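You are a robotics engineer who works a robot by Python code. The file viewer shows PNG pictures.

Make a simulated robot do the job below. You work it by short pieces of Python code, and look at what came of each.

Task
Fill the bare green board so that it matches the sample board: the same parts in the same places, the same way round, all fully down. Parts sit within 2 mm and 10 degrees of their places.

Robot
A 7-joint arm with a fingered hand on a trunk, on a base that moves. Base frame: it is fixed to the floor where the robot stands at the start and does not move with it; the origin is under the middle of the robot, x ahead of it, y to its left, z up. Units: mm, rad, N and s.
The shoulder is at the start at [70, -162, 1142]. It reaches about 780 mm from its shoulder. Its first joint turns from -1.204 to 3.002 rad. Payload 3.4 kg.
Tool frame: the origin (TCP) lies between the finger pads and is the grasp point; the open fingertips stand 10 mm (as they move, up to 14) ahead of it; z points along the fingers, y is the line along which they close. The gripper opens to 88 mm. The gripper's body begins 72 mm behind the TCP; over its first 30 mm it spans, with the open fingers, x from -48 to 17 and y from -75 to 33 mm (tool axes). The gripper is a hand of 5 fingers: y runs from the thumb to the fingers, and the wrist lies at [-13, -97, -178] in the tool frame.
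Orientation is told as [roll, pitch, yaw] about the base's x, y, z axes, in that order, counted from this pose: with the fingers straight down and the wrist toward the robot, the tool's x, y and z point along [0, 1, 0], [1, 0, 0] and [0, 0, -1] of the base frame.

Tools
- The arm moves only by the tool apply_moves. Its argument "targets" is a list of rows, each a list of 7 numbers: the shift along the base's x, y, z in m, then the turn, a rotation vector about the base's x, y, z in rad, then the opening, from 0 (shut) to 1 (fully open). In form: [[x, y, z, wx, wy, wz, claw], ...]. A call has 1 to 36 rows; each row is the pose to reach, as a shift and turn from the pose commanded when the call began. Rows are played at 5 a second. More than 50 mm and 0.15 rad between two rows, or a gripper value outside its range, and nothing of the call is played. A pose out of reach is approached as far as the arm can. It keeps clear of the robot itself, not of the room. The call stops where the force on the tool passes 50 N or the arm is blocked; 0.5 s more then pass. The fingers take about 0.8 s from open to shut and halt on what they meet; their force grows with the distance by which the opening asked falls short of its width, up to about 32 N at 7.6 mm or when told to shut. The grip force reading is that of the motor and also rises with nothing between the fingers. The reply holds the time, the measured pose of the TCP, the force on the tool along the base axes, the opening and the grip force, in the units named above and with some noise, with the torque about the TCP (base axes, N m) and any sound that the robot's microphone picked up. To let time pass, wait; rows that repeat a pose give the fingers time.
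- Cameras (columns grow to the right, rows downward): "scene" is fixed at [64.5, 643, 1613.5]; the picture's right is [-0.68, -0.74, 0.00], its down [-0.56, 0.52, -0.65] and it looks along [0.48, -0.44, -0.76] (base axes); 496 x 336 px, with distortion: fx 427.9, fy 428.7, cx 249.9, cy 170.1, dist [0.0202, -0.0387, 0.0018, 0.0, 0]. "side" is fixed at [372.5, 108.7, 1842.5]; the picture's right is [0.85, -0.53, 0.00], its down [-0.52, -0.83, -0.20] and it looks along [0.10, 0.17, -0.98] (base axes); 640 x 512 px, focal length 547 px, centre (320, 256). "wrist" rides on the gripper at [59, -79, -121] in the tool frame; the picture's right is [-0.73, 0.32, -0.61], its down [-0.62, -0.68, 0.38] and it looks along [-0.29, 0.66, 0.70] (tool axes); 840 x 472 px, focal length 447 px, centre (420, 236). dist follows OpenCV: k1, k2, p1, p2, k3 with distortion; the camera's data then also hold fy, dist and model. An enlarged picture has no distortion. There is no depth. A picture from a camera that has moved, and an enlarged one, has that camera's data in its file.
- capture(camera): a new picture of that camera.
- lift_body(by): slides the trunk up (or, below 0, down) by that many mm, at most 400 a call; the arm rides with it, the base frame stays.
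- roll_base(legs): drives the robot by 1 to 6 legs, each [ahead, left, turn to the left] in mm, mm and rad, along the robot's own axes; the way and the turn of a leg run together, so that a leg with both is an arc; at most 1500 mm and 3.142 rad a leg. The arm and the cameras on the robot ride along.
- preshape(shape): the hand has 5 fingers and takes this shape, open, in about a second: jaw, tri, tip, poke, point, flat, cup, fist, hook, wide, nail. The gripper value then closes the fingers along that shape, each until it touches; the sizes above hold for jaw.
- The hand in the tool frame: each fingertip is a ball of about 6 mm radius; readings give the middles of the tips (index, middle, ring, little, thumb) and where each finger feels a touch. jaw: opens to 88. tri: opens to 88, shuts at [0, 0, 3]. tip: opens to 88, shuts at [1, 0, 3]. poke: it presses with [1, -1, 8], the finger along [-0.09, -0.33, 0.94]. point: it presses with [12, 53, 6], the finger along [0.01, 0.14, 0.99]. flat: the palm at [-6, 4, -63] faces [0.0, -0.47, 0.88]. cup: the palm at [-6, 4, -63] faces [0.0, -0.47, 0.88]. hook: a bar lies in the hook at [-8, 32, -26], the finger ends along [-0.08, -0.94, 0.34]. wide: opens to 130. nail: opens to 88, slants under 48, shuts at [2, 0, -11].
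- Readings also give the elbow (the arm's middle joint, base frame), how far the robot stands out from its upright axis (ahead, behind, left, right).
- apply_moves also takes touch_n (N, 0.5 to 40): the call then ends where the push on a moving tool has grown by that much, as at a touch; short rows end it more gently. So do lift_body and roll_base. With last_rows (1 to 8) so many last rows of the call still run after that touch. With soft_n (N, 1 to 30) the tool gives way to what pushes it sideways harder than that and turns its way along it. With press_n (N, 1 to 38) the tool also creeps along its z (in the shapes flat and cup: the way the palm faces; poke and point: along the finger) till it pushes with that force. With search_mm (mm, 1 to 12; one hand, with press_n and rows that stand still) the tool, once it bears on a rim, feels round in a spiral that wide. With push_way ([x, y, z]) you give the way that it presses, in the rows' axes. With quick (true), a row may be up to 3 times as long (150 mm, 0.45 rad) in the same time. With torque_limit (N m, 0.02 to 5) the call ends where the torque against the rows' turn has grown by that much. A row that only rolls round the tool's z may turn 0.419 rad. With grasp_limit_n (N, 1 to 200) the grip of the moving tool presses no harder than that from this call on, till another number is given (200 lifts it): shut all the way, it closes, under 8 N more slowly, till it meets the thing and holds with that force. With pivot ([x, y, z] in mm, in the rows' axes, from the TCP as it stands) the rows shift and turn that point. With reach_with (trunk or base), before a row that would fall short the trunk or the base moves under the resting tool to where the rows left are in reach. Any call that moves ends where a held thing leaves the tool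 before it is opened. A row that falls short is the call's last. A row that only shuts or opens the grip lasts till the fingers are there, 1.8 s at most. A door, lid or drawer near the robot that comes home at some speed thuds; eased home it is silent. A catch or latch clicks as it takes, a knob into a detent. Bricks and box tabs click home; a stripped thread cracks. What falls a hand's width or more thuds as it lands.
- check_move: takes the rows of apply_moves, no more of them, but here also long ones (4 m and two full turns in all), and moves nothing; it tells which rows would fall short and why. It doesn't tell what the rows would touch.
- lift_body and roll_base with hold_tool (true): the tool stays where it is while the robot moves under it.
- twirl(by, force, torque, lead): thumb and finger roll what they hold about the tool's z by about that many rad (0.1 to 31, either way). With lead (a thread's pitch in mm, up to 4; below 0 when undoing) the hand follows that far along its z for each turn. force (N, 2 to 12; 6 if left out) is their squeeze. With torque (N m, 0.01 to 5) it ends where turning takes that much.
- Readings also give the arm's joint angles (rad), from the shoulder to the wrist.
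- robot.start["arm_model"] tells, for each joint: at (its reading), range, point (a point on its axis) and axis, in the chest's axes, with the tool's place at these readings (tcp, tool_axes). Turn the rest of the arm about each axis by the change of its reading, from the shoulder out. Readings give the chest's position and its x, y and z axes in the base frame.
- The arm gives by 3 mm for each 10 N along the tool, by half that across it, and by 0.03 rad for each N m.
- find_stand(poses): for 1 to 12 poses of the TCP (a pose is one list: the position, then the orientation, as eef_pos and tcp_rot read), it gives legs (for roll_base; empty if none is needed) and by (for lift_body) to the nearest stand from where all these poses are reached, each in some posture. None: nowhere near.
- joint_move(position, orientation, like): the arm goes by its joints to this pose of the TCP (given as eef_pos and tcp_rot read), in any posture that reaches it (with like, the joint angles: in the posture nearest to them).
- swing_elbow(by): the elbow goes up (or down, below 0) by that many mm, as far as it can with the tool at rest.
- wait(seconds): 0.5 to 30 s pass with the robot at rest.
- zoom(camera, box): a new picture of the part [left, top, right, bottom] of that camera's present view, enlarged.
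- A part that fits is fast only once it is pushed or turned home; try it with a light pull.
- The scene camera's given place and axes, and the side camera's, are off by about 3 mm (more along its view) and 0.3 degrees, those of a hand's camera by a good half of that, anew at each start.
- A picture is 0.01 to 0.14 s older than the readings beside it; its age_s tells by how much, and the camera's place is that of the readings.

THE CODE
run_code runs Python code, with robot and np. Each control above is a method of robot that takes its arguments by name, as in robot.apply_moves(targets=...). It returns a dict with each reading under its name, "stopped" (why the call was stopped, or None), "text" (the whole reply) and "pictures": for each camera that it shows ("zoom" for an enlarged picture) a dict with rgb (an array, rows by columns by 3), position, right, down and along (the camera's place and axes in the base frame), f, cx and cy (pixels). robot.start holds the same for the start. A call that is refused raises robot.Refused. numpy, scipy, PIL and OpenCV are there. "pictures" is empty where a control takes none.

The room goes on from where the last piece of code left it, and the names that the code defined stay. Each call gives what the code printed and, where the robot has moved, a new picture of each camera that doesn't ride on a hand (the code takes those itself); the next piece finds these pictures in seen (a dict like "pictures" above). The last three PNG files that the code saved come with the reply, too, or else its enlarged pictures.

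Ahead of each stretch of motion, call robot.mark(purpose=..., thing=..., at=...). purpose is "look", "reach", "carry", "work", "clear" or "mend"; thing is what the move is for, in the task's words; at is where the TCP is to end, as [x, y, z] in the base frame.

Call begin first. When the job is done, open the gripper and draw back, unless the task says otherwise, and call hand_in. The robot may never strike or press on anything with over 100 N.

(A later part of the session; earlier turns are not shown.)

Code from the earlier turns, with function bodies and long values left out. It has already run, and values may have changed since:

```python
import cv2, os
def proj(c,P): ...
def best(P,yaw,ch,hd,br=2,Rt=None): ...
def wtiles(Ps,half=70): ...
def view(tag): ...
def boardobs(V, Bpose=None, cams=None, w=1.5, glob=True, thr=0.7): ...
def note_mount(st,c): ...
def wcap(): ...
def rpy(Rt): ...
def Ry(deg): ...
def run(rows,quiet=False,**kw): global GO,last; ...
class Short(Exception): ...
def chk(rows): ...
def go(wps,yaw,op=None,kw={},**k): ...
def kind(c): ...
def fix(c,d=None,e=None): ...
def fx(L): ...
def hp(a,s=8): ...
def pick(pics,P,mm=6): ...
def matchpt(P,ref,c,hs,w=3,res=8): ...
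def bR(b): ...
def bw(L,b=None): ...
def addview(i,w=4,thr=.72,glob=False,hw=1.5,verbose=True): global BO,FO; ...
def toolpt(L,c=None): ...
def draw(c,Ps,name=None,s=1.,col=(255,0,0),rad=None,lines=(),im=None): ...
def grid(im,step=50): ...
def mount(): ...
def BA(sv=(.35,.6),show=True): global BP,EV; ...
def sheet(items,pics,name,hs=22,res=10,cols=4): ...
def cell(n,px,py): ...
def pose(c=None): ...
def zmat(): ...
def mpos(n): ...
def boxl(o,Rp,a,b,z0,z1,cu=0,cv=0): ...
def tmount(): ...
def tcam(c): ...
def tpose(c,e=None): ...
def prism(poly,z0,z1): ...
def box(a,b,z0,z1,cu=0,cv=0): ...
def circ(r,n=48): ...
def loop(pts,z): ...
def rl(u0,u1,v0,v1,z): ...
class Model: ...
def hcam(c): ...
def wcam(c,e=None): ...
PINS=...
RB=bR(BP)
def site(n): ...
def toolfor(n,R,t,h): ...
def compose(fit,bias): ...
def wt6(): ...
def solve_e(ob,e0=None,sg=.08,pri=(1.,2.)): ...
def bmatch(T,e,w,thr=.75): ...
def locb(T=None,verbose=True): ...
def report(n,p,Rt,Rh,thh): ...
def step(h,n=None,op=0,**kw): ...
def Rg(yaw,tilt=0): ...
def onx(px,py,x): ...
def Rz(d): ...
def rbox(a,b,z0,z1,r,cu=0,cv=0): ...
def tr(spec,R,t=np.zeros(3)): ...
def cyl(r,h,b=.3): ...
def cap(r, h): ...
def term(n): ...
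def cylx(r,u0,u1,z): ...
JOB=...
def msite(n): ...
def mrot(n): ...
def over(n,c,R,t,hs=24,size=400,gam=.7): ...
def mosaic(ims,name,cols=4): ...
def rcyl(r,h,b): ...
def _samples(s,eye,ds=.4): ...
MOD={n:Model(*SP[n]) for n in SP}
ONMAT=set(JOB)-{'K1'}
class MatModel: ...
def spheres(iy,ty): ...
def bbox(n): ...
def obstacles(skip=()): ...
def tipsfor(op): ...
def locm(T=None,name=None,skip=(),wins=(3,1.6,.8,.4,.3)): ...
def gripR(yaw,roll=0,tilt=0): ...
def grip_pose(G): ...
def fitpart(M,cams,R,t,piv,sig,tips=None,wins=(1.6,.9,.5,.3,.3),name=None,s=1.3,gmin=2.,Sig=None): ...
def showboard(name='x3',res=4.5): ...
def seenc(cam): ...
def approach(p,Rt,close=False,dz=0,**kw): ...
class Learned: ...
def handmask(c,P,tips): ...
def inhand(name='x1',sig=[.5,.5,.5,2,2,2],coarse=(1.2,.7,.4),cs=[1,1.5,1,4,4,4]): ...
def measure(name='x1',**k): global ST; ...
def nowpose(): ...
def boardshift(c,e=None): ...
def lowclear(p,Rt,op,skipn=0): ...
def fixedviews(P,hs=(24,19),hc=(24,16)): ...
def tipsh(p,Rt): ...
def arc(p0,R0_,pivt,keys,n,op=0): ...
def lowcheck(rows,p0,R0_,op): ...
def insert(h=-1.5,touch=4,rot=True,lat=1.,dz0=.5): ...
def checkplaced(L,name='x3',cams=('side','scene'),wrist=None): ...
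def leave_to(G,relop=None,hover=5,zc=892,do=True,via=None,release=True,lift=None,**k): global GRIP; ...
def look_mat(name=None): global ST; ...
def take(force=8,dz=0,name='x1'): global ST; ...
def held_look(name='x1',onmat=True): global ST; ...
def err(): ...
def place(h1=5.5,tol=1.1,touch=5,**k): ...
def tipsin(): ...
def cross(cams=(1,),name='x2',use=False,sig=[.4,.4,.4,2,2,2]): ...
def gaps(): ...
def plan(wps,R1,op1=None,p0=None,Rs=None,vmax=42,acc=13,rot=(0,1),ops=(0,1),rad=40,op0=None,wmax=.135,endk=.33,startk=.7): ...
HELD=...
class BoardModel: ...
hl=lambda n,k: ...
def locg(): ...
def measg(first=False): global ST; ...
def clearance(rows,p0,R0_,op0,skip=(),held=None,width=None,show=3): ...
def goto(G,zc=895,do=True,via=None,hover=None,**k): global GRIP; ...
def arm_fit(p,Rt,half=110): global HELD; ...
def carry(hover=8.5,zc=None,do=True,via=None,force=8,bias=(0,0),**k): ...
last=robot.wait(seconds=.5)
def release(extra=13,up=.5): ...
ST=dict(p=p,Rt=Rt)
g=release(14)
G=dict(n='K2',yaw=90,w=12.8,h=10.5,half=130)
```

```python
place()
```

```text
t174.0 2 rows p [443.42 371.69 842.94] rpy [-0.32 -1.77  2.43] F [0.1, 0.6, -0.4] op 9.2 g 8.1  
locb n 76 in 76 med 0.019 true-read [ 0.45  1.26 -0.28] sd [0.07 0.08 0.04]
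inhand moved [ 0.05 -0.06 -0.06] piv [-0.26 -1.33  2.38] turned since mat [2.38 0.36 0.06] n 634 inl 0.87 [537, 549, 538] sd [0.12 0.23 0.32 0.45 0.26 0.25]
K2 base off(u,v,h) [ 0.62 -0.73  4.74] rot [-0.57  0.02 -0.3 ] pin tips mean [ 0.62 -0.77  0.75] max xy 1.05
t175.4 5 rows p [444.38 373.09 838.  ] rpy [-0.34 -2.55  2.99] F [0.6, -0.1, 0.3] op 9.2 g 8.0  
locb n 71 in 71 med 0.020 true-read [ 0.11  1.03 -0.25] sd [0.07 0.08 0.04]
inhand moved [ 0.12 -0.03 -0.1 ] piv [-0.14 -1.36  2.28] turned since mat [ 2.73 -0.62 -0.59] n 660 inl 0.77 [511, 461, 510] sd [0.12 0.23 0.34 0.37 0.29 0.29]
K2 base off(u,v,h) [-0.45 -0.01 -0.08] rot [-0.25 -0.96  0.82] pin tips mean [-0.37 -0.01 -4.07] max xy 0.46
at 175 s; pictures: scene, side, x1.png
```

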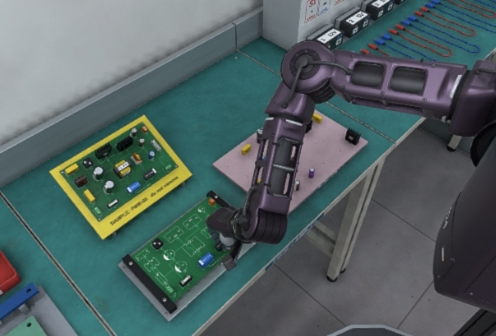

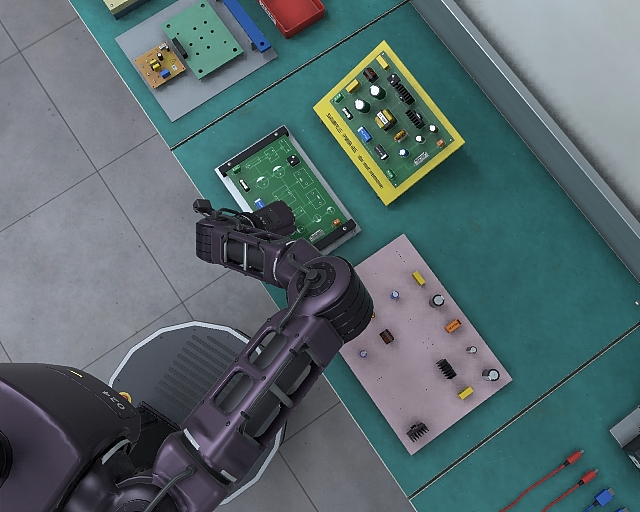

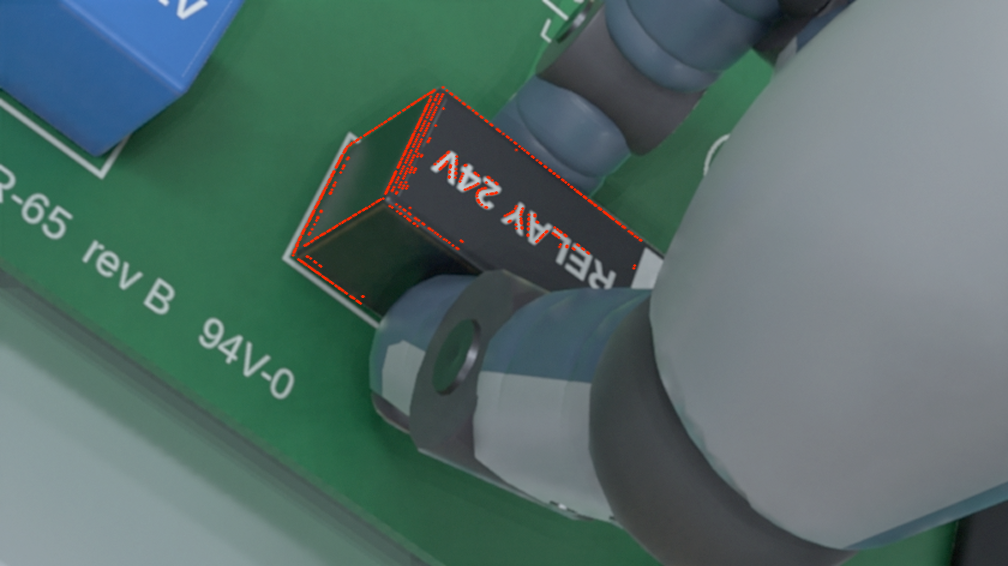

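```python
g=release(14); assert g>1.5
G=dict(n='CX2',yaw=0,w=10,h=13,half=130)
print(JOB['CX2'], bbox('CX2'), PINS['CX2']); print(JOB['CX1'], bbox('CX1'), PINS['CX1'])
goto(G)
```

```text
released: op 28.3 gaps index 7.9 thumb 5.5 touch None F [-0.1, -0.1, -0.7]
('Xa', 0) (array([-13.,  -5.,   0.]), array([13. ,  5. , 18.6])) [(-11, 0), (11, 0)]
('Xb', 0) (array([ -5., -13.,   0.]), array([ 5. , 13. , 18.6])) [(0, 11), (0, -11)]
clear [('C9@mat', (22.0, 16)), ('C2@mat', (23.0, 16)), ('K1', (26.6, 1))]
at grip clear [('C2@mat', (11.5, 1)), ('C9@mat', (16.8, 1)), ('orange relay', (64.3, 1))]
t180.4 16 rows p [617.23 147.12 839.17] rpy [-0.07  0.07  2.89] F [0.5, 0.0, 0.7] op 22.9 g 0.1  
locm n 203 inl 0.82 true-read [ 0.19  0.02 -0.01] sd [0.27 0.3  0.21]
to go (tool) [ 0.02 -0.01 12.44] [ 0.03 -0.06 -0.06]
model vs map [-0.19  0.09  0.07] n 158 inl 0.99
at 180 s; pictures: scene, side, x2.png
```

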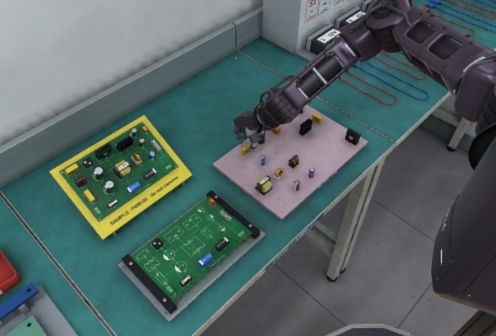

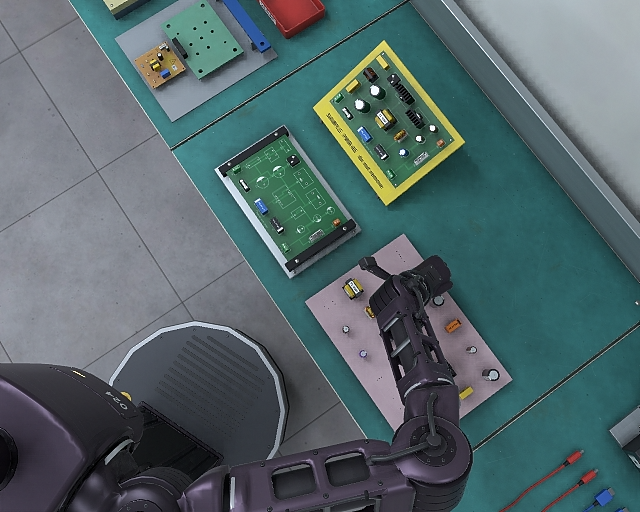

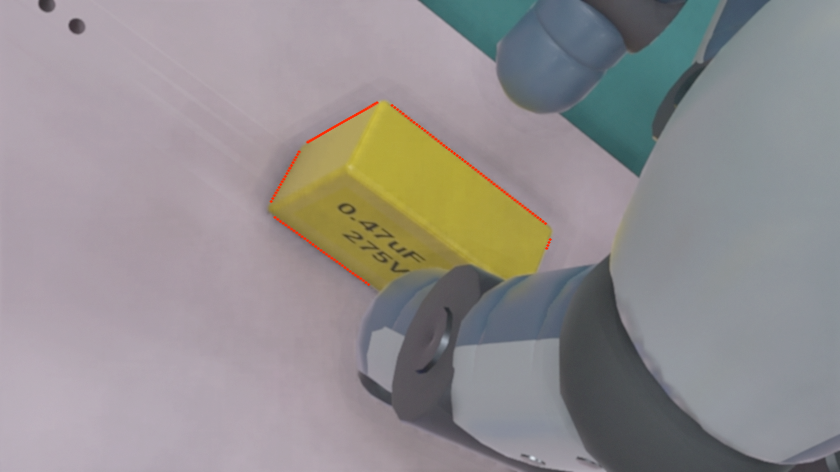

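```python
take(force=8)
tp=np.array(last['fingertips']); assert 6<last['opening']<12 and last['grasp_force']>5
carry(bias=(.8,0)); cross()
```

```text
t182.9 5 rows p [616.79 146.21 828.17] rpy [-0.14  0.12  2.85] F [0.0, 0.2, -0.6] op 7.3 g 8.1  
locm n 132 inl 0.95 true-read [ 0.93  0.94 -0.94] sd [0.25 0.3  0.24]
inhand moved [ 0.22  0.63 -0.54] piv [ 0.55 -0.69  2.36] turned since mat [ 2.12  0.38 -1.68] n 363 inl 0.96 [342, 346, 347] sd [0.12 0.24 0.36 0.37 0.26 0.3 ]
tips in part [[-0.0, 8.3, 12.9], [0.1, -9.7, 13.4]] touch in part [[-0.1, 5.7, 12.1], [0.8, -4.2, 13.4]]
clear [('railL', (8.9, 18)), ('BR1', (12.9, 18)), ('C2@mat', (13.2, 1))]
18 rows to [541.49 504.86 848.88] [-0.35 -2.13  1.03]
t187.0 18 rows p [541.83 504.56 848.77] rpy [-0.09 -2.23  0.99] F [-0.1, 0.3, -0.1] op 5.9 g 8.3  
locb n 18 in 18 med 0.017 true-read [ 0.08  0.55 -0.02] sd [0.27 0.26 0.16]
inhand moved [ 0.22  0.06 -0.03] piv [ 0.77 -0.63  2.34] turned since mat [ 4.99  0.59 -2.84] n 333 inl 0.94 [293, 312, 294] sd [0.14 0.26 0.38 0.57 0.38 0.39]
CX2 base off(u,v,h) [ 0.23 -0.13  8.41] rot [-2.8   0.48  1.12] pin tips mean [ 0.2  -0.33  4.41] max xy 0.58
tips in part [[-0.1, 8.8, 11.9], [-0.0, -7.9, 12.6]]
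cross inl 0.78 CX2 base off(u,v,h) [0.31 0.   8.44] rot [-2.27  0.56  1.22] pin tips mean [ 0.27 -0.16  4.44] max xy 0.47
at 187 s; pictures: scene, side, x1.png, x2.png
```

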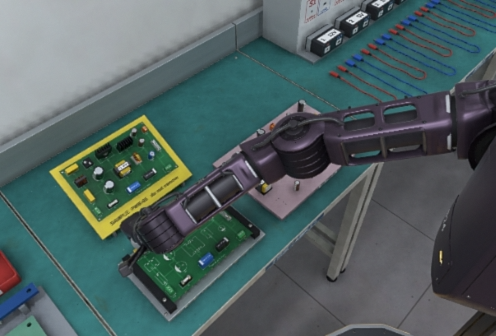

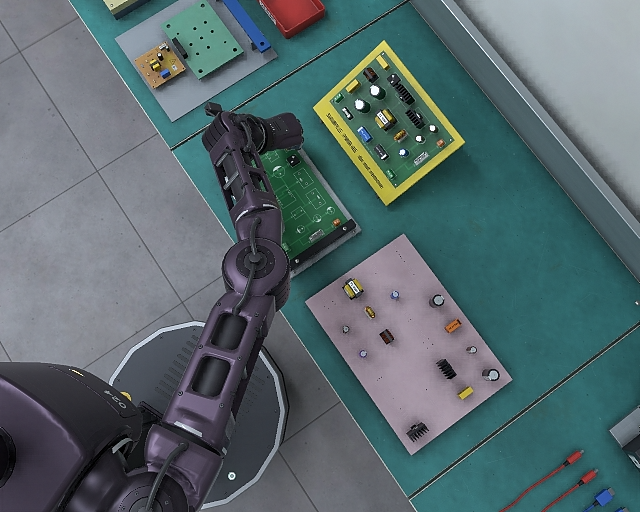

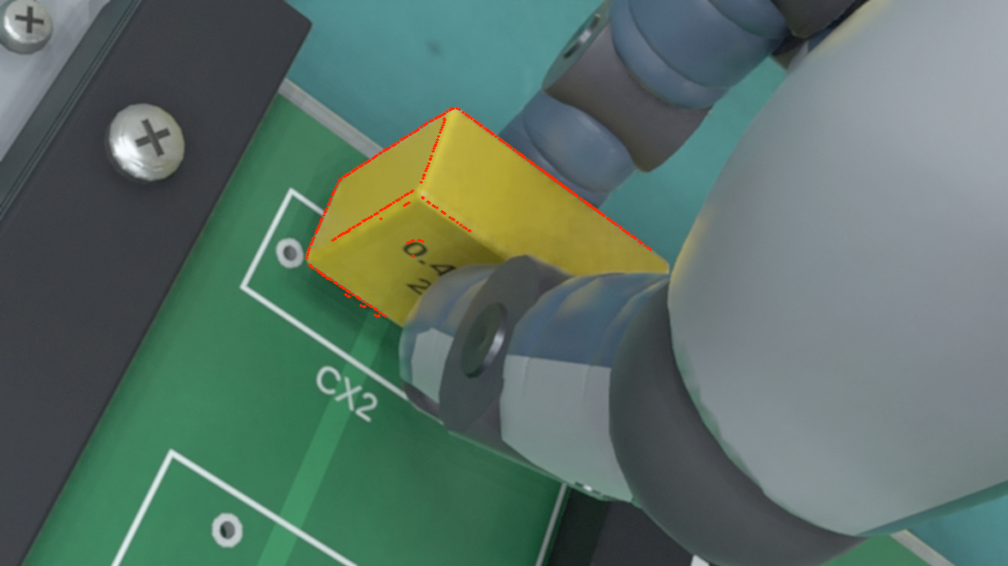

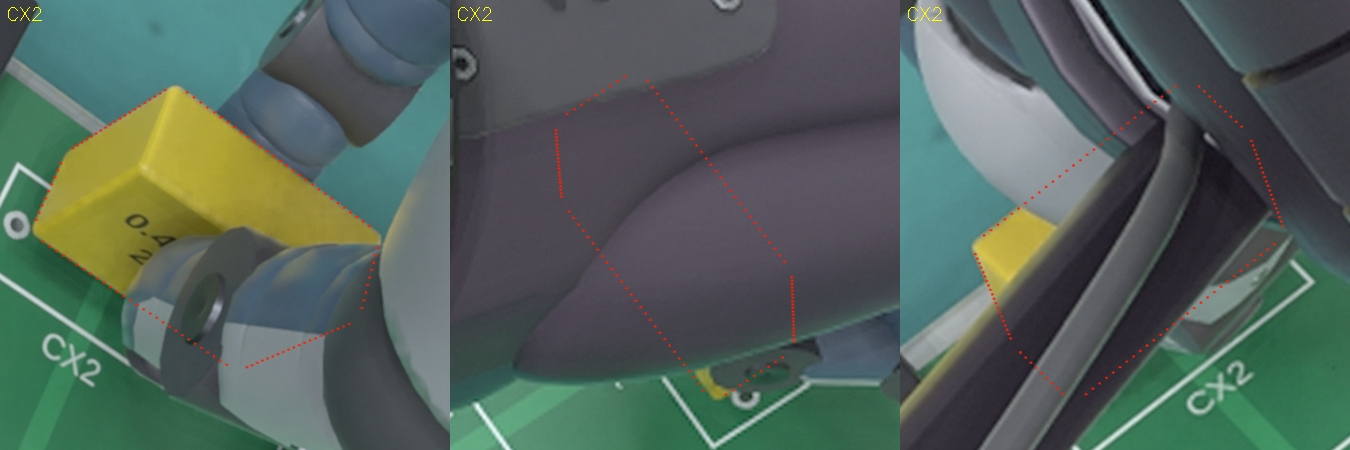

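```python
place()
```

```text
t188.6 2 rows p [541.65 504.99 845.56] rpy [-0.6  -5.23  0.03] F [-0.8, 0.2, -0.3] op 5.6 g 8.6  
locb n 16 in 16 med 0.019 true-read [-0.87  0.3   0.06] sd [0.27 0.26 0.17]
inhand moved [0.67 0.22 0.06] piv [ 1.45 -0.4   2.4 ] turned since mat [4.46 0.87 2.24] n 355 inl 0.79 [195, 282, 186] sd [0.13 0.27 0.38 0.52 0.31 0.38]
CX2 base off(u,v,h) [-0.62 -0.06  5.19] rot [ 0.74  0.39 -4.97] pin tips mean [-0.64 -0.01  1.19] max xy 1.18
t190.0 5 rows p [541.81 503.71 840.67] rpy [-0.66 -4.3   4.68] F [0.2, -0.3, 2.9] op 5.8 g 8.0  
locb n 14 in 14 med 0.016 true-read [-0.89  1.03 -0.89] sd [0.27 0.26 0.17]
inhand moved [-0.37  0.38 -0.5 ] piv [ 1.08 -0.02  1.9 ] turned since mat [5.79 1.2  0.9 ] n 339 inl 0.96 [324, 319, 323] sd [0.13 0.27 0.38 0.58 0.39 0.36]
CX2 base off(u,v,h) [ 0.27 -0.27 -0.12] rot [-1.55  0.58  1.03] pin tips mean [ 0.23 -0.38 -4.12] max xy 0.62
at 190 s; pictures: scene, side, x1.png
```

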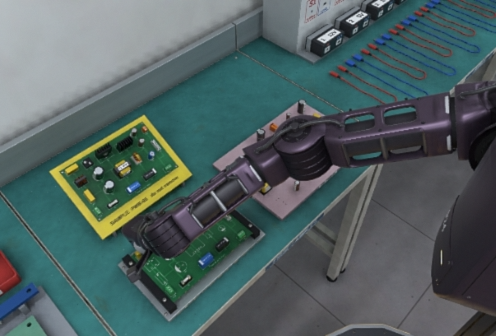

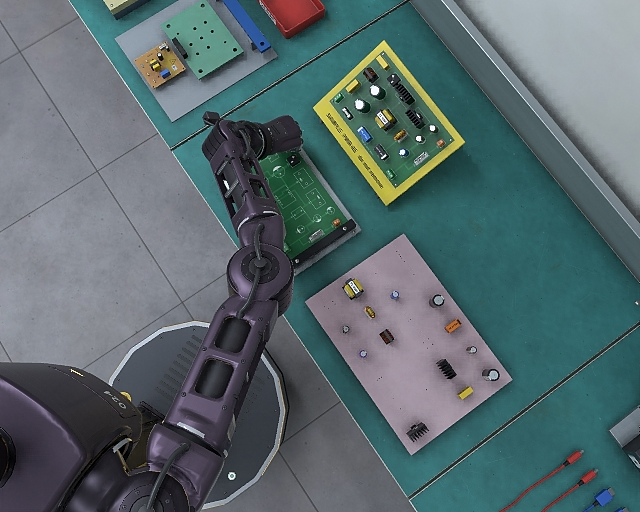

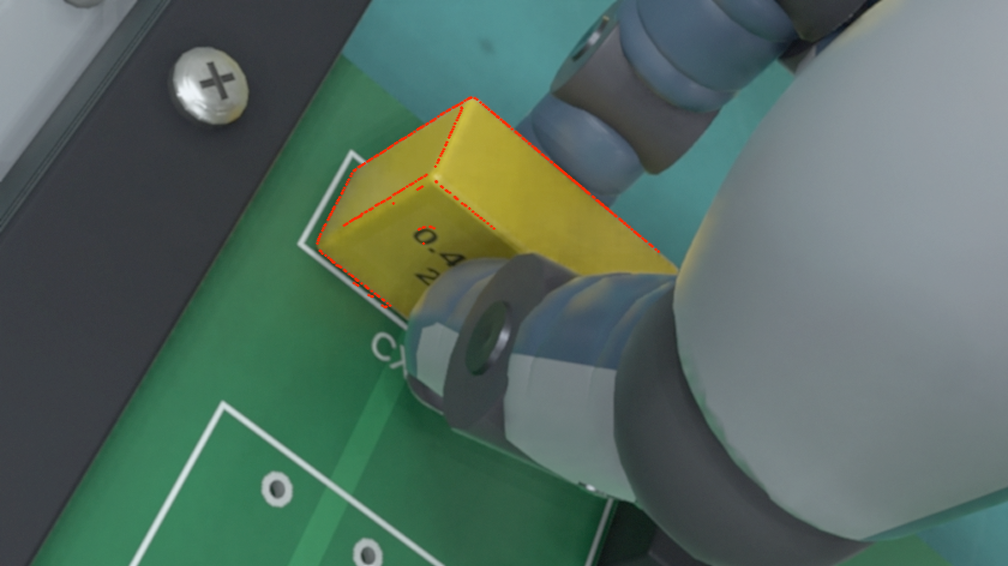

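```python
g=release(14); assert g>1.5
G=dict(n='CX1',yaw=90,w=10,h=13,half=130)
print(msite('CX1'), site('CX1'))
for n in ONMAT: print(n, np.round(msite(n)), np.round(site(n)), JOB[n], bbox(n)[1])
try:
    rows=goto(G,do=False); print(len(rows))
except Exception as ex: print(repr(ex))
```

```text
released: op 26.4 gaps index 7.8 thumb 6.6 touch None F [-0.1, -0.1, 0.5]
[570.94 -71.04 811.33] [470.69 508.76 824.99]
C9 [560. 145. 811.] [479. 345. 825.] ('Blue', 90) [ 6.5  6.5 25. ]
C7 [449. 139. 811.] [547. 346. 825.] ('BrA', 0) [ 6.5  6.5 25. ]
C8 [624. -14. 811.] [517. 347. 825.] ('BrB', 90) [ 6.5  6.5 25. ]
D5 [568. -17. 811.] [535. 382. 825.] ('H1', 0) [17.   7.6 33.6]
L1 [507.  88. 811.] [509. 505. 825.] ('Ch', 0) [11.85  9.   23.6 ]
L2 [505. 142. 811.] [491. 376. 825.] ('Tor', 90) [ 7. 12. 26.]
T1 [502. 196. 811.] [485. 417. 825.] ('T', 0) [17.7 15.  31. ]
CX1 [571. -71. 811.] [471. 509. 825.] ('Xb', 0) [ 5.  13.  18.6]
C2 [619.  93. 811.] [465. 464. 825.] ('BigA', 90) [11. 11. 35.]
C1 [627. -68. 811.] [503. 466. 825.] ('BigB', -90) [11. 11. 35.]
Q1 [459. -76. 811.] [537. 430. 825.] ('H2', 90) [17.  11.  33.6]
clear [('D5@mat', (6.2, 23)), ('railL', (16.5, 1)), ('BR1', (18.3, 1))]
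at grip clear [('D5@mat', (3.2, 1)), ('C1@mat', (12.4, 1)), ('C8@mat', (31.5, 1))]
23
at 191 s; pictures: scene, side
```

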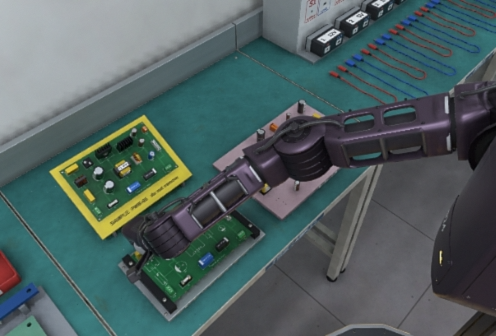

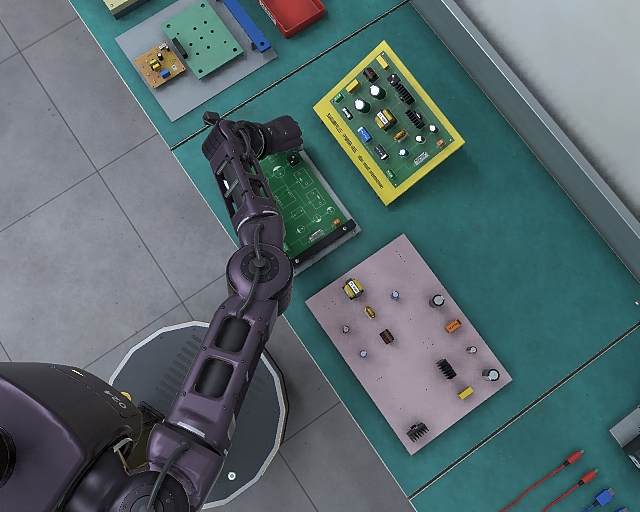

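```python
def roomat(G,extra=14):
    n=G['n']; pt,Rt=grip_pose(G); op=(G['w']+G.get('gap',13))/88
    print(G); print('  mat ',end=''); clearance([[0,0,0,0,0,0,op]],pt,Rt,op,skip=[n])
    Rh,th_=Rt.T@mrot(n),Rt.T@(msite(n)-pt); pb,Rb=toolfor(n,Rh,th_,0); op=(G['w']+extra)/88
    print('  board',end=''); clearance([[0,0,0,0,0,0,op]],pb,Rb,op,skip=[n])
    ch=np.array(last['chest_position'] if 'chest_position' in last else [3,186,1222.]) 
    for P,R in ((pt,Rt),(pt+[0,0,70],Rt),(pb,Rb),(pb+[0,0,60],Rb)):
        q,m,ps,E=best(P,0,ch,.446,3,R); print('  m %.2f'%m,end='')
    print()
print(last.keys())
for G_ in (dict(n='CX1',yaw=90,w=10,h=13),dict(n='CX1',yaw=90,w=10,h=14.5,gap=11),dict(n='CX1',yaw=90,w=10,h=14,gap=11,tilt=5),dict(n='CX1',yaw=90,w=10,h=14,gap=11,tilt=-5)): roomat(G_)
```

```text
dict_keys(['stopped', 'text', 'time_s', 'eef_pos', 'tcp_rot', 'ft_force', 'moment', 'opening', 'grasp_force', 'shape', 'fingertips', 'joint angles', 'elbow', "joints allow a turn about the tool's z of", 'trunk travel left (down, up)', 'robot x, y, heading', 'stands out', 'chest position', 'chest axes', 'pictures'])
{'n': 'CX1', 'yaw': 90, 'w': 10, 'h': 13}
  mat clear [('D5@mat', (3.2, 1)), ('C1@mat', (12.4, 1)), ('C8@mat', (31.5, 1))]
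  boardclear [('railL', (2.4, 1)), ('CN1', (23.9, 1)), ('F1', (29.2, 1))]
  m 0.21  m 0.23  m 0.54  m 0.60
{'n': 'CX1', 'yaw': 90, 'w': 10, 'h': 14.5, 'gap': 11}
  mat clear [('D5@mat', (4.3, 1)), ('C1@mat', (13.7, 1)), ('C8@mat', (32.2, 1))]
  boardclear [('railL', (3.9, 1)), ('CN1', (23.9, 1)), ('F1', (29.3, 1))]
  m 0.21  m 0.23  m 0.54  m 0.61
{'n': 'CX1', 'yaw': 90, 'w': 10, 'h': 14, 'gap': 11, 'tilt': 5}
  mat clear [('D5@mat', (4.2, 1)), ('C1@mat', (8.9, 1)), ('C8@mat', (29.2, 1))]
  boardclear [('railL', (3.4, 1)), ('CN1', (23.8, 1)), ('F1', (29.3, 1))]
  m 0.05  m 0.12  m 0.51  m 0.58
{'n': 'CX1', 'yaw': 90, 'w': 10, 'h': 14, 'gap': 11, 'tilt': -5}
  mat clear [('D5@mat', (4.1, 1)), ('C1@mat', (17.5, 1)), ('C8@mat', (34.8, 1))]
  boardclear [('railL', (3.4, 1)), ('CN1', (24.0, 1)), ('F1', (29.1, 1))]
  m 0.31  m 0.31  m 0.57  m 0.62
at 191 s; pictures: none, as the robot has not moved
```

```python
G=dict(n='CX1',yaw=90,w=10,h=14,gap=11,half=130)
goto(G)
```

```text
clear [('D5@mat', (7.0, 23)), ('railL', (16.5, 1)), ('BR1', (18.3, 1))]
at grip clear [('D5@mat', (4.1, 1)), ('C1@mat', (13.3, 1)), ('C8@mat', (32.0, 1))]
t197.0 23 rows p [570.98 -70.23 840.02] rpy [-0.4  -0.   92.95] F [-0.1, -0.4, -0.9] op 21.8 g 0.0  
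locm n 1657 inl 0.60 true-read [-0.77  0.56 -1.3 ] sd [0.16 0.1  0.11]
to go (tool) [-0.9  -0.42 10.99] [-0.04  0.28 -0.14]
model vs map [-0.32 -0.08  0.04] n 146 inl 0.90
at 197 s; pictures: scene, side, x2.png
```

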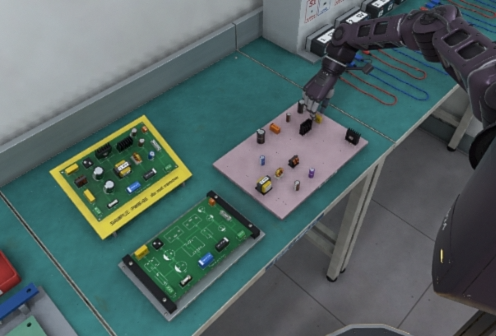

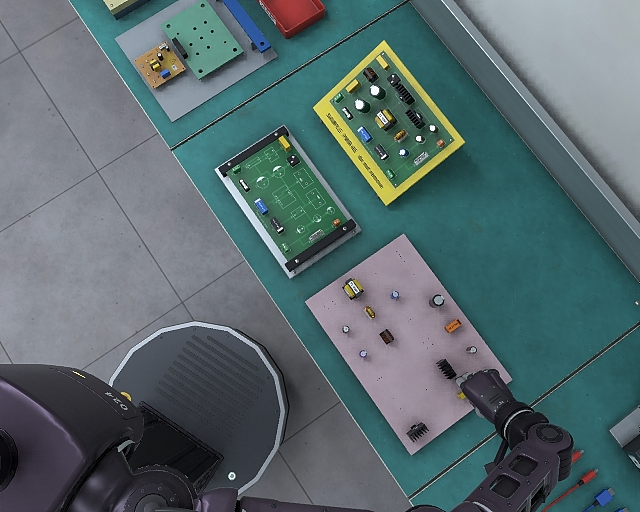

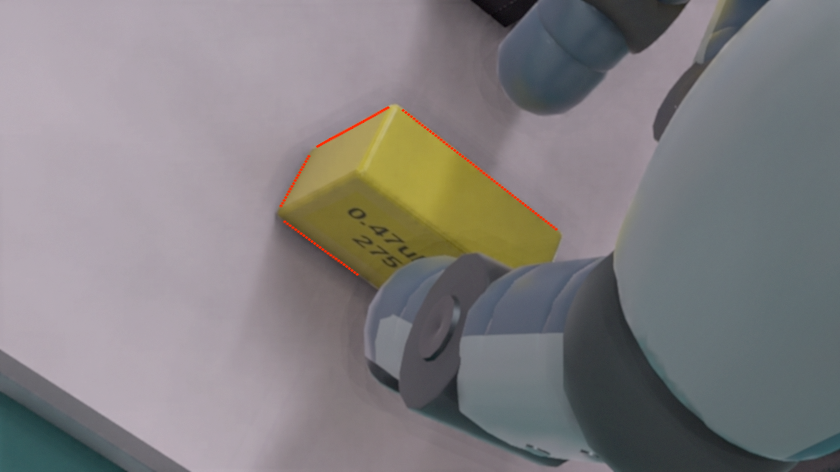

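```python
take(force=7)
```

```text
t199.6 5 rows p [571.66 -71.05 828.31] rpy [-0.43  0.03 92.87] F [1.0, -0.6, 0.5] op 7.8 g 6.7  
locm n 1181 inl 0.56 true-read [-0.28 -0.02 -0.16] sd [0.22 0.15 0.17]
inhand moved [ 0.58  1.12 -0.58] piv [1.04 1.17 2.24] turned since mat [ 5.83  0.25 -2.44] n 447 inl 0.81 [182, 364, 293] sd [0.14 0.26 0.39 0.51 0.23 0.3 ]
tips in part [[-7.9, 0.7, 14.2], [9.8, 0.4, 12.9]] touch in part [[-4.7, 0.5, 13.9], [5.7, 1.2, 12.5]]
at 200 s; pictures: scene, side, x1.png
```

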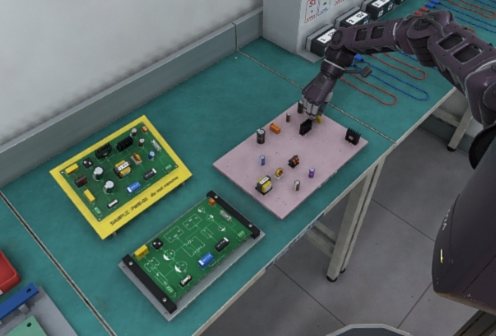

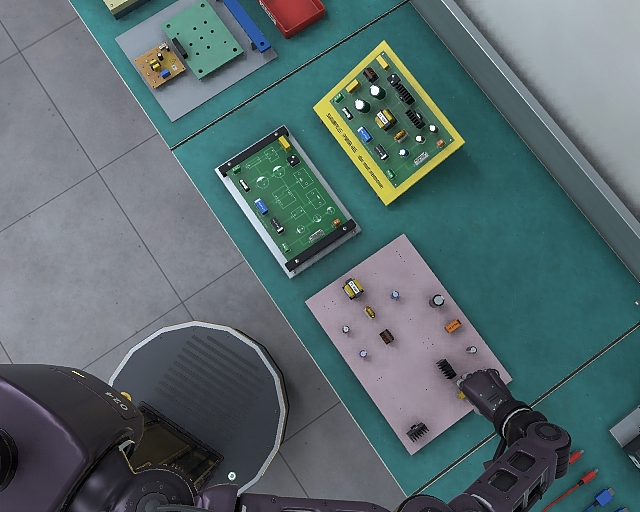

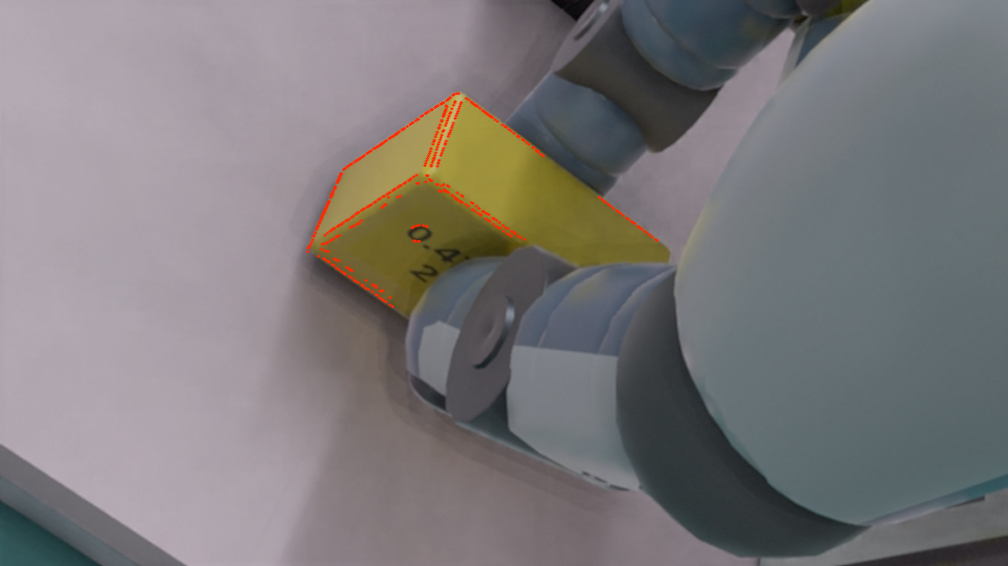

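```python
carry(force=7); cross()
```

```text
clear [('D5@mat', (6.2, 1)), ('railL', (10.0, 23)), ('C1@mat', (14.6, 1))]
23 rows to [471.73 507.37 849.59] [-0.13 -5.83 90.27]
t204.5 23 rows p [471.5  509.39 850.22] rpy [ 0.41 -5.86 90.53] F [0.3, 0.1, -0.6] op 7.2 g 6.9  
locb n 22 in 22 med 0.013 true-read [-0.48 -0.19 -1.02] sd [0.23 0.22 0.09]
inhand moved [ 0.01  0.12 -0.17] piv [1.04 1.29 2.06] turned since mat [ 3.88  1.08 -1.06] n 408 inl 0.85 [347, 345, 344] sd [0.13 0.27 0.39 0.5  0.24 0.31]
CX1 base off(u,v,h) [-2.44 -1.    8.31] rot [-1.44  1.99 -1.05] pin tips mean [-2.58 -1.1   4.31] max xy 2.99
tips in part [[-7.8, 0.5, 13.8], [8.6, -0.3, 13.5]]
cross inl 0.63 CX1 base off(u,v,h) [-2.34 -0.91  8.22] rot [-1.92  0.96 -1.53] pin tips mean [-2.41 -1.05  4.22] max xy 2.89
at 205 s; pictures: scene, side, x1.png, x2.png
```

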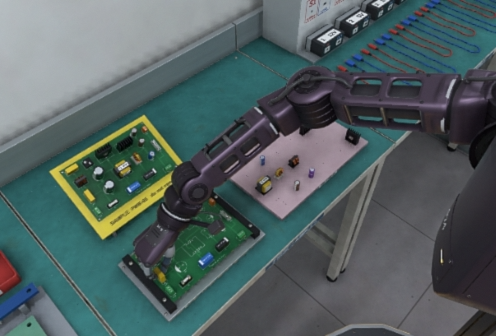

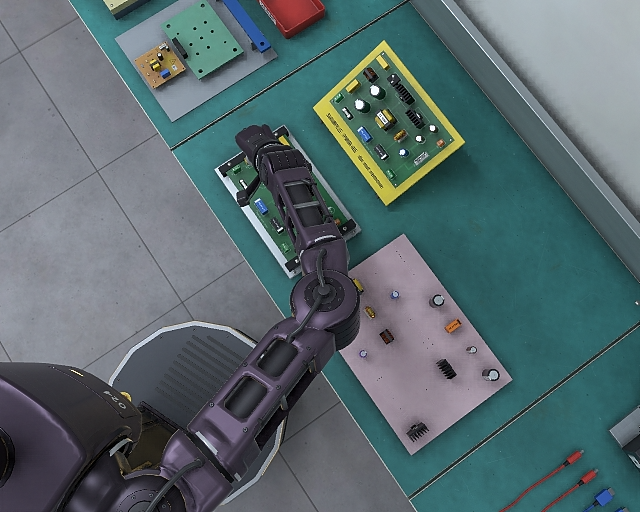

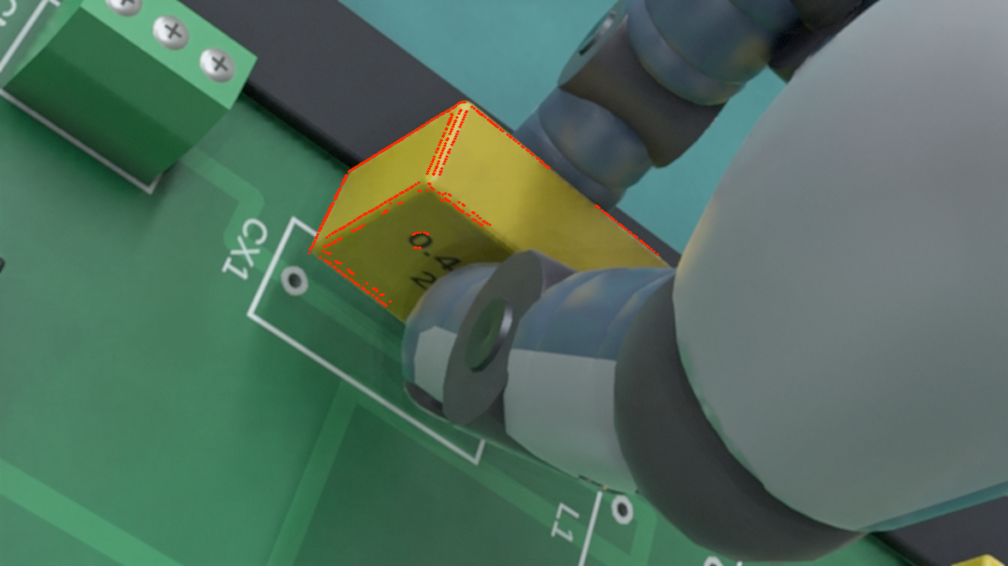

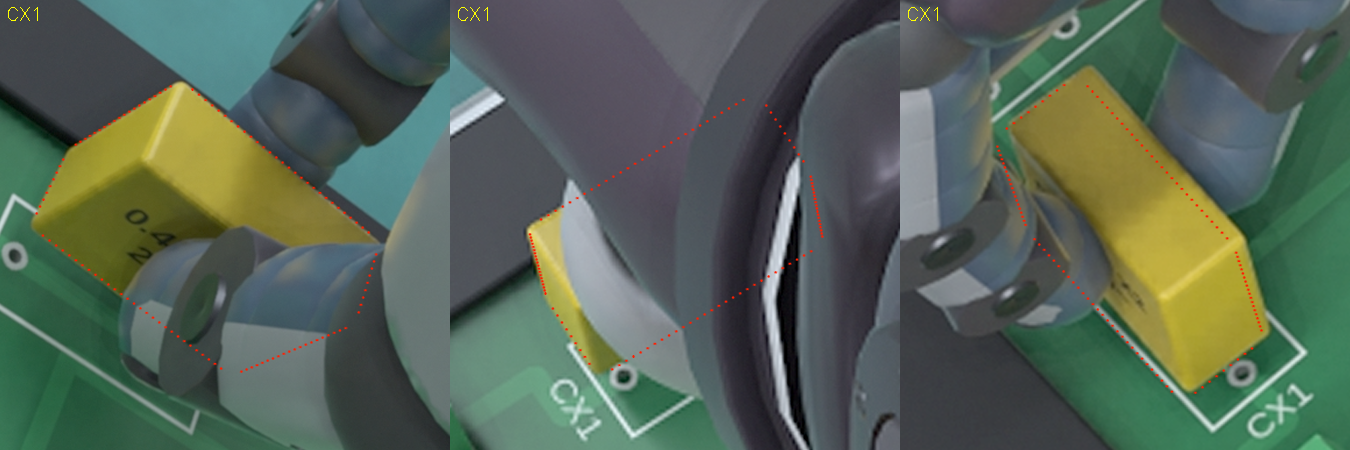

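```python
def cross(cams=(1,),name='x2',use=False,sig=[.4,.4,.4,2,2,2],wins=(.8,.5,.35,.3)):
    n=HELD['n']; Rw,tw=ST['Rt']@ST['Rh'],ST['p']+ST['Rt']@ST['th']; F=fixedviews(tw+[0,0,bbox(n)[1][2]/2]); C=[wcam(HELD['img'],ST['e'])]+[F[k] for k in cams]
    R,t,i=fitpart(MOD[n],C,Rw,tw,HELD['piv'],sig,last['fingertips'],wins=wins); Rh,th_=ST['Rt'].T@R,ST['Rt'].T@(t-ST['p']); print('cross inl %.2f'%i['inl'],end=' ')
    d,a,tp=report(n,ST['p'],ST['Rt'],Rh,th_); print('piv',th_+Rh@np.array(HELD['piv'],float)); mosaic([over(n,c,R,t,22,450) for c in C[:1]+F],name,3)
    if use: HELD['fit']=(Rh,th_); ST.update(Rh=Rh,th=th_,d=d,a=a,tp=tp)
cross(sig=[1.5,1.5,1.5,3,3,3],wins=(1.5,1.2,.8,.5,.35,.3))
```

```text
cross inl 0.66 CX1 base off(u,v,h) [-2.31 -0.9   8.06] rot [-2.09  0.23 -1.47] pin tips mean [-2.33 -1.04  4.06] max xy 2.81
piv [0.79 1.56 2.34]
at 205 s; pictures: x2.png
```

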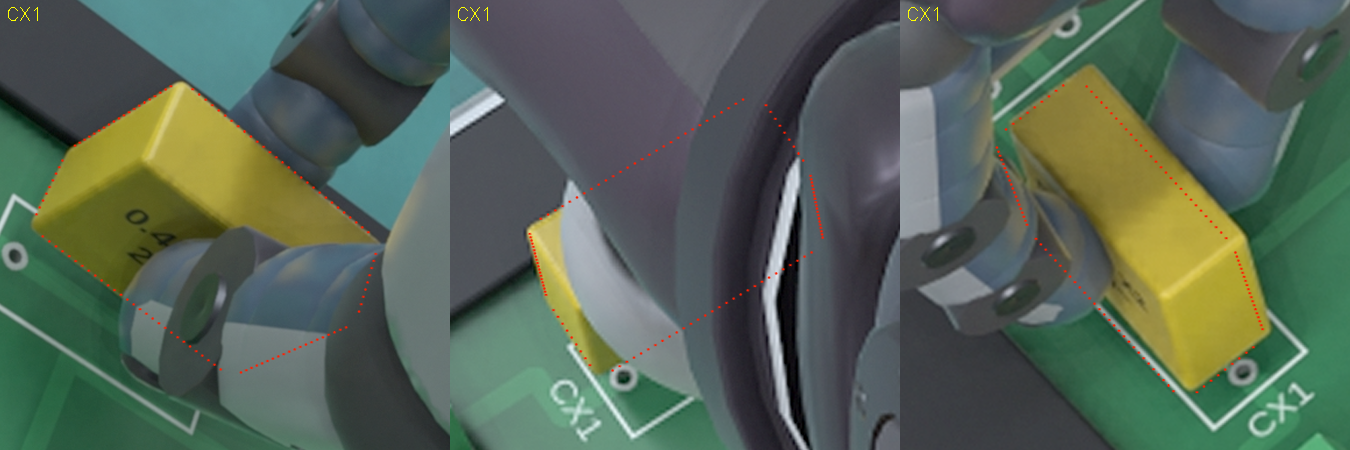

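```python
def depthscan(cams=(1,),use=False,name='x2',rng=3.):
    n=HELD['n']; Rw,tw=ST['Rt']@ST['Rh'],ST['p']+ST['Rt']@ST['th']; F=fixedviews(tw+[0,0,bbox(n)[1][2]/2]); W=wcam(HELD['img'],ST['e'])
    cen=tw+Rw@np.array([0,0,bbox(n)[1][2]/2]); ray=W['position']-cen; ray/=np.linalg.norm(ray); S=np.arange(-rng,rng+.01,.2); tot=0
    for k in cams:
        c=F[k]; im=cv2.GaussianBlur(np.sqrt(c['rgb'].astype(np.float32)+4)*16,(0,0),1.5); gx=cv2.Sobel(im,cv2.CV_32F,1,0)/8; gy=cv2.Sobel(im,cv2.CV_32F,0,1)/8; sc=[]
        P,D,_=MOD[n].samples(Rw.T@(c['position']-tw))
        for s in S:
            Pw=P@Rw.T+tw+s*ray; uv=proj(c,Pw); tg=proj(c,Pw+.1*D@Rw.T)-uv; tg/=np.linalg.norm(tg,axis=1)[:,None]
            X=np.clip(uv[:,0].astype(int),0,im.shape[1]-1); Y=np.clip(uv[:,1].astype(int),0,im.shape[0]-1); sc.append(np.minimum(np.linalg.norm(gx[Y,X]*tg[:,1:]-gy[Y,X]*tg[:,:1],axis=1),8).mean())
        print(k,np.round(sc,1)); tot=tot+np.array(sc)
    s=S[np.argmax(tot)]; t=tw+s*ray; th_=ST['Rt'].T@(t-ST['p']); print('shift %.1f'%s,end=' '); d,a,tp=report(n,ST['p'],ST['Rt'],ST['Rh'],th_); mosaic([over(n,c,Rw,t,22,450) for c in [W]+F],name,3)
    if use: HELD['fit']=(ST['Rh'],th_); ST.update(th=th_,d=d,a=a,tp=tp)
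depthscan((0,1))
```

```text
0 [2.6 2.7 2.9 3.  3.1 3.2 3.3 3.3 3.4 3.5 3.5 3.5 3.6 3.6 3.6 3.6 3.6 3.6 3.6 3.5 3.5 3.5 3.5 3.4 3.3 3.2 3.1 3.  2.8 2.6 2.4]
1 [2.2 2.2 2.2 2.3 2.4 2.5 2.5 2.5 2.4 2.4 2.6 3.3 3.6 3.8 4.1 4.4 4.7 5.2 6.  6.4 6.7 7.  7.1 7.  7.1 7.1 6.5 5.7 5.1 4.5 4.1]
shift 1.4 CX1 base off(u,v,h) [-1.65 -1.5   9.34] rot [-1.44  1.99 -1.05] pin tips mean [-1.79 -1.6   5.35] max xy 2.55
at 205 s; pictures: x2.png
```

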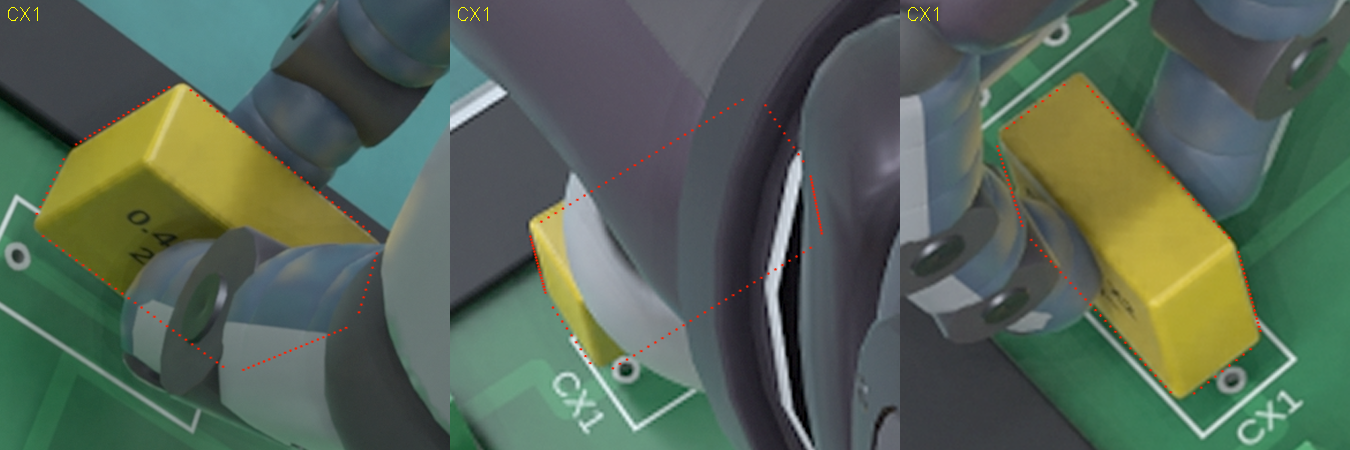

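```python
H=site('CX1')+RB@np.array([0,-11,0.]); F=fixedviews(H); outs=[]
for c in F+[wcam(HELD['img'],ST['e'])]:
    uv=proj(c,H); pm=c['f']/((H-c['position'])@c['along']); s=400/(10*pm)
    im=cv2.warpAffine(c['rgb'],np.array([[s,0,200-(uv[0]-.5)*s-.5],[0,s,200-(uv[1]-.5)*s-.5]]),(400,400),flags=cv2.INTER_CUBIC); cv2.drawMarker(im,(200,200),(255,0,0),0,30,1); outs.append(im)
mosaic(outs,'x2',3)
```

```text
at 205 s; pictures: x2.png
```

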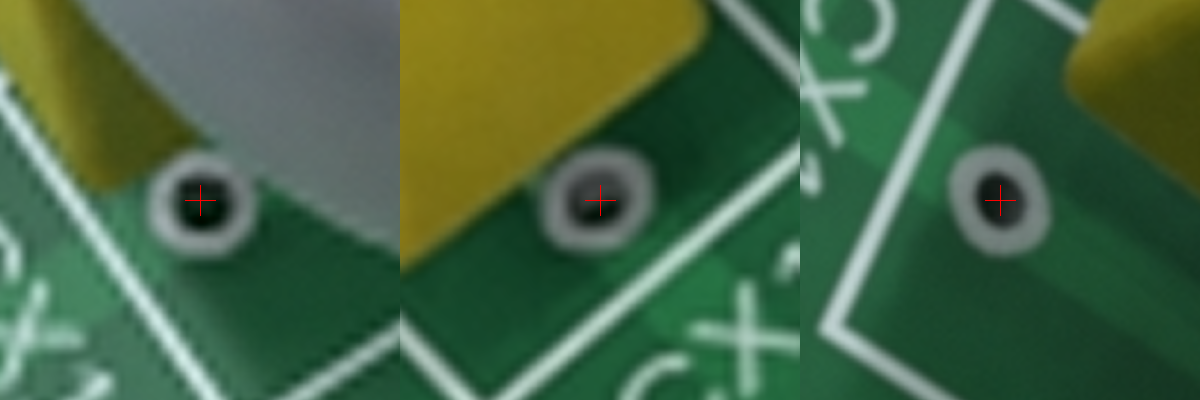

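```python
depthscan((1,),use=True); step(5.5,touch_n=2.5); measure(); depthscan((1,))
```

```text
1 [2.2 2.2 2.2 2.3 2.4 2.5 2.5 2.6 2.4 2.4 2.6 3.3 3.6 3.8 4.  4.4 4.7 5.2 6.  6.4 6.7 7.  7.1 7.  7.1 7.  6.5 5.7 5.1 4.5 4.1]
shift 1.8 CX1 base off(u,v,h) [-1.42 -1.65  9.64] rot [-1.44  1.99 -1.05] pin tips mean [-1.56 -1.75  5.64] max xy 2.48
t205.4 2 rows p [473.75 506.91 844.24] rpy [-1.25 -4.07 91.46] F [-0.4, 0.1, 0.5] op 7.2 g 6.8  
locb n 19 in 19 med 0.015 true-read [-1.33  1.32  0.27] sd [0.23 0.22 0.1 ]
inhand moved [-0.14 -0.11 -0.05] piv [1.53 0.27 0.6 ] turned since mat [ 3.7   0.92 -0.52] n 431 inl 0.87 [374, 375, 376] sd [0.13 0.26 0.37 0.5  0.23 0.32]
CX1 base off(u,v,h) [0.17 0.29 4.91] rot [ 0.34  0.39 -0.73] pin tips mean [0.14 0.32 0.91] max xy 0.42
1 [3.6 3.7 3.6 3.5 3.8 3.8 4.  4.4 5.3 5.9 6.1 6.6 6.9 7.  7.1 7.2 7.2 7.1 6.3 5.5 4.8 4.3 4.1 3.9 3.8 3.8 3.7 3.8 3.7 3.6 3.8]
shift 0.2 CX1 base off(u,v,h) [0.28 0.22 5.06] rot [ 0.34  0.39 -0.73] pin tips mean [0.25 0.24 1.06] max xy 0.46
at 205 s; pictures: scene, side, x1.png, x2.png
```

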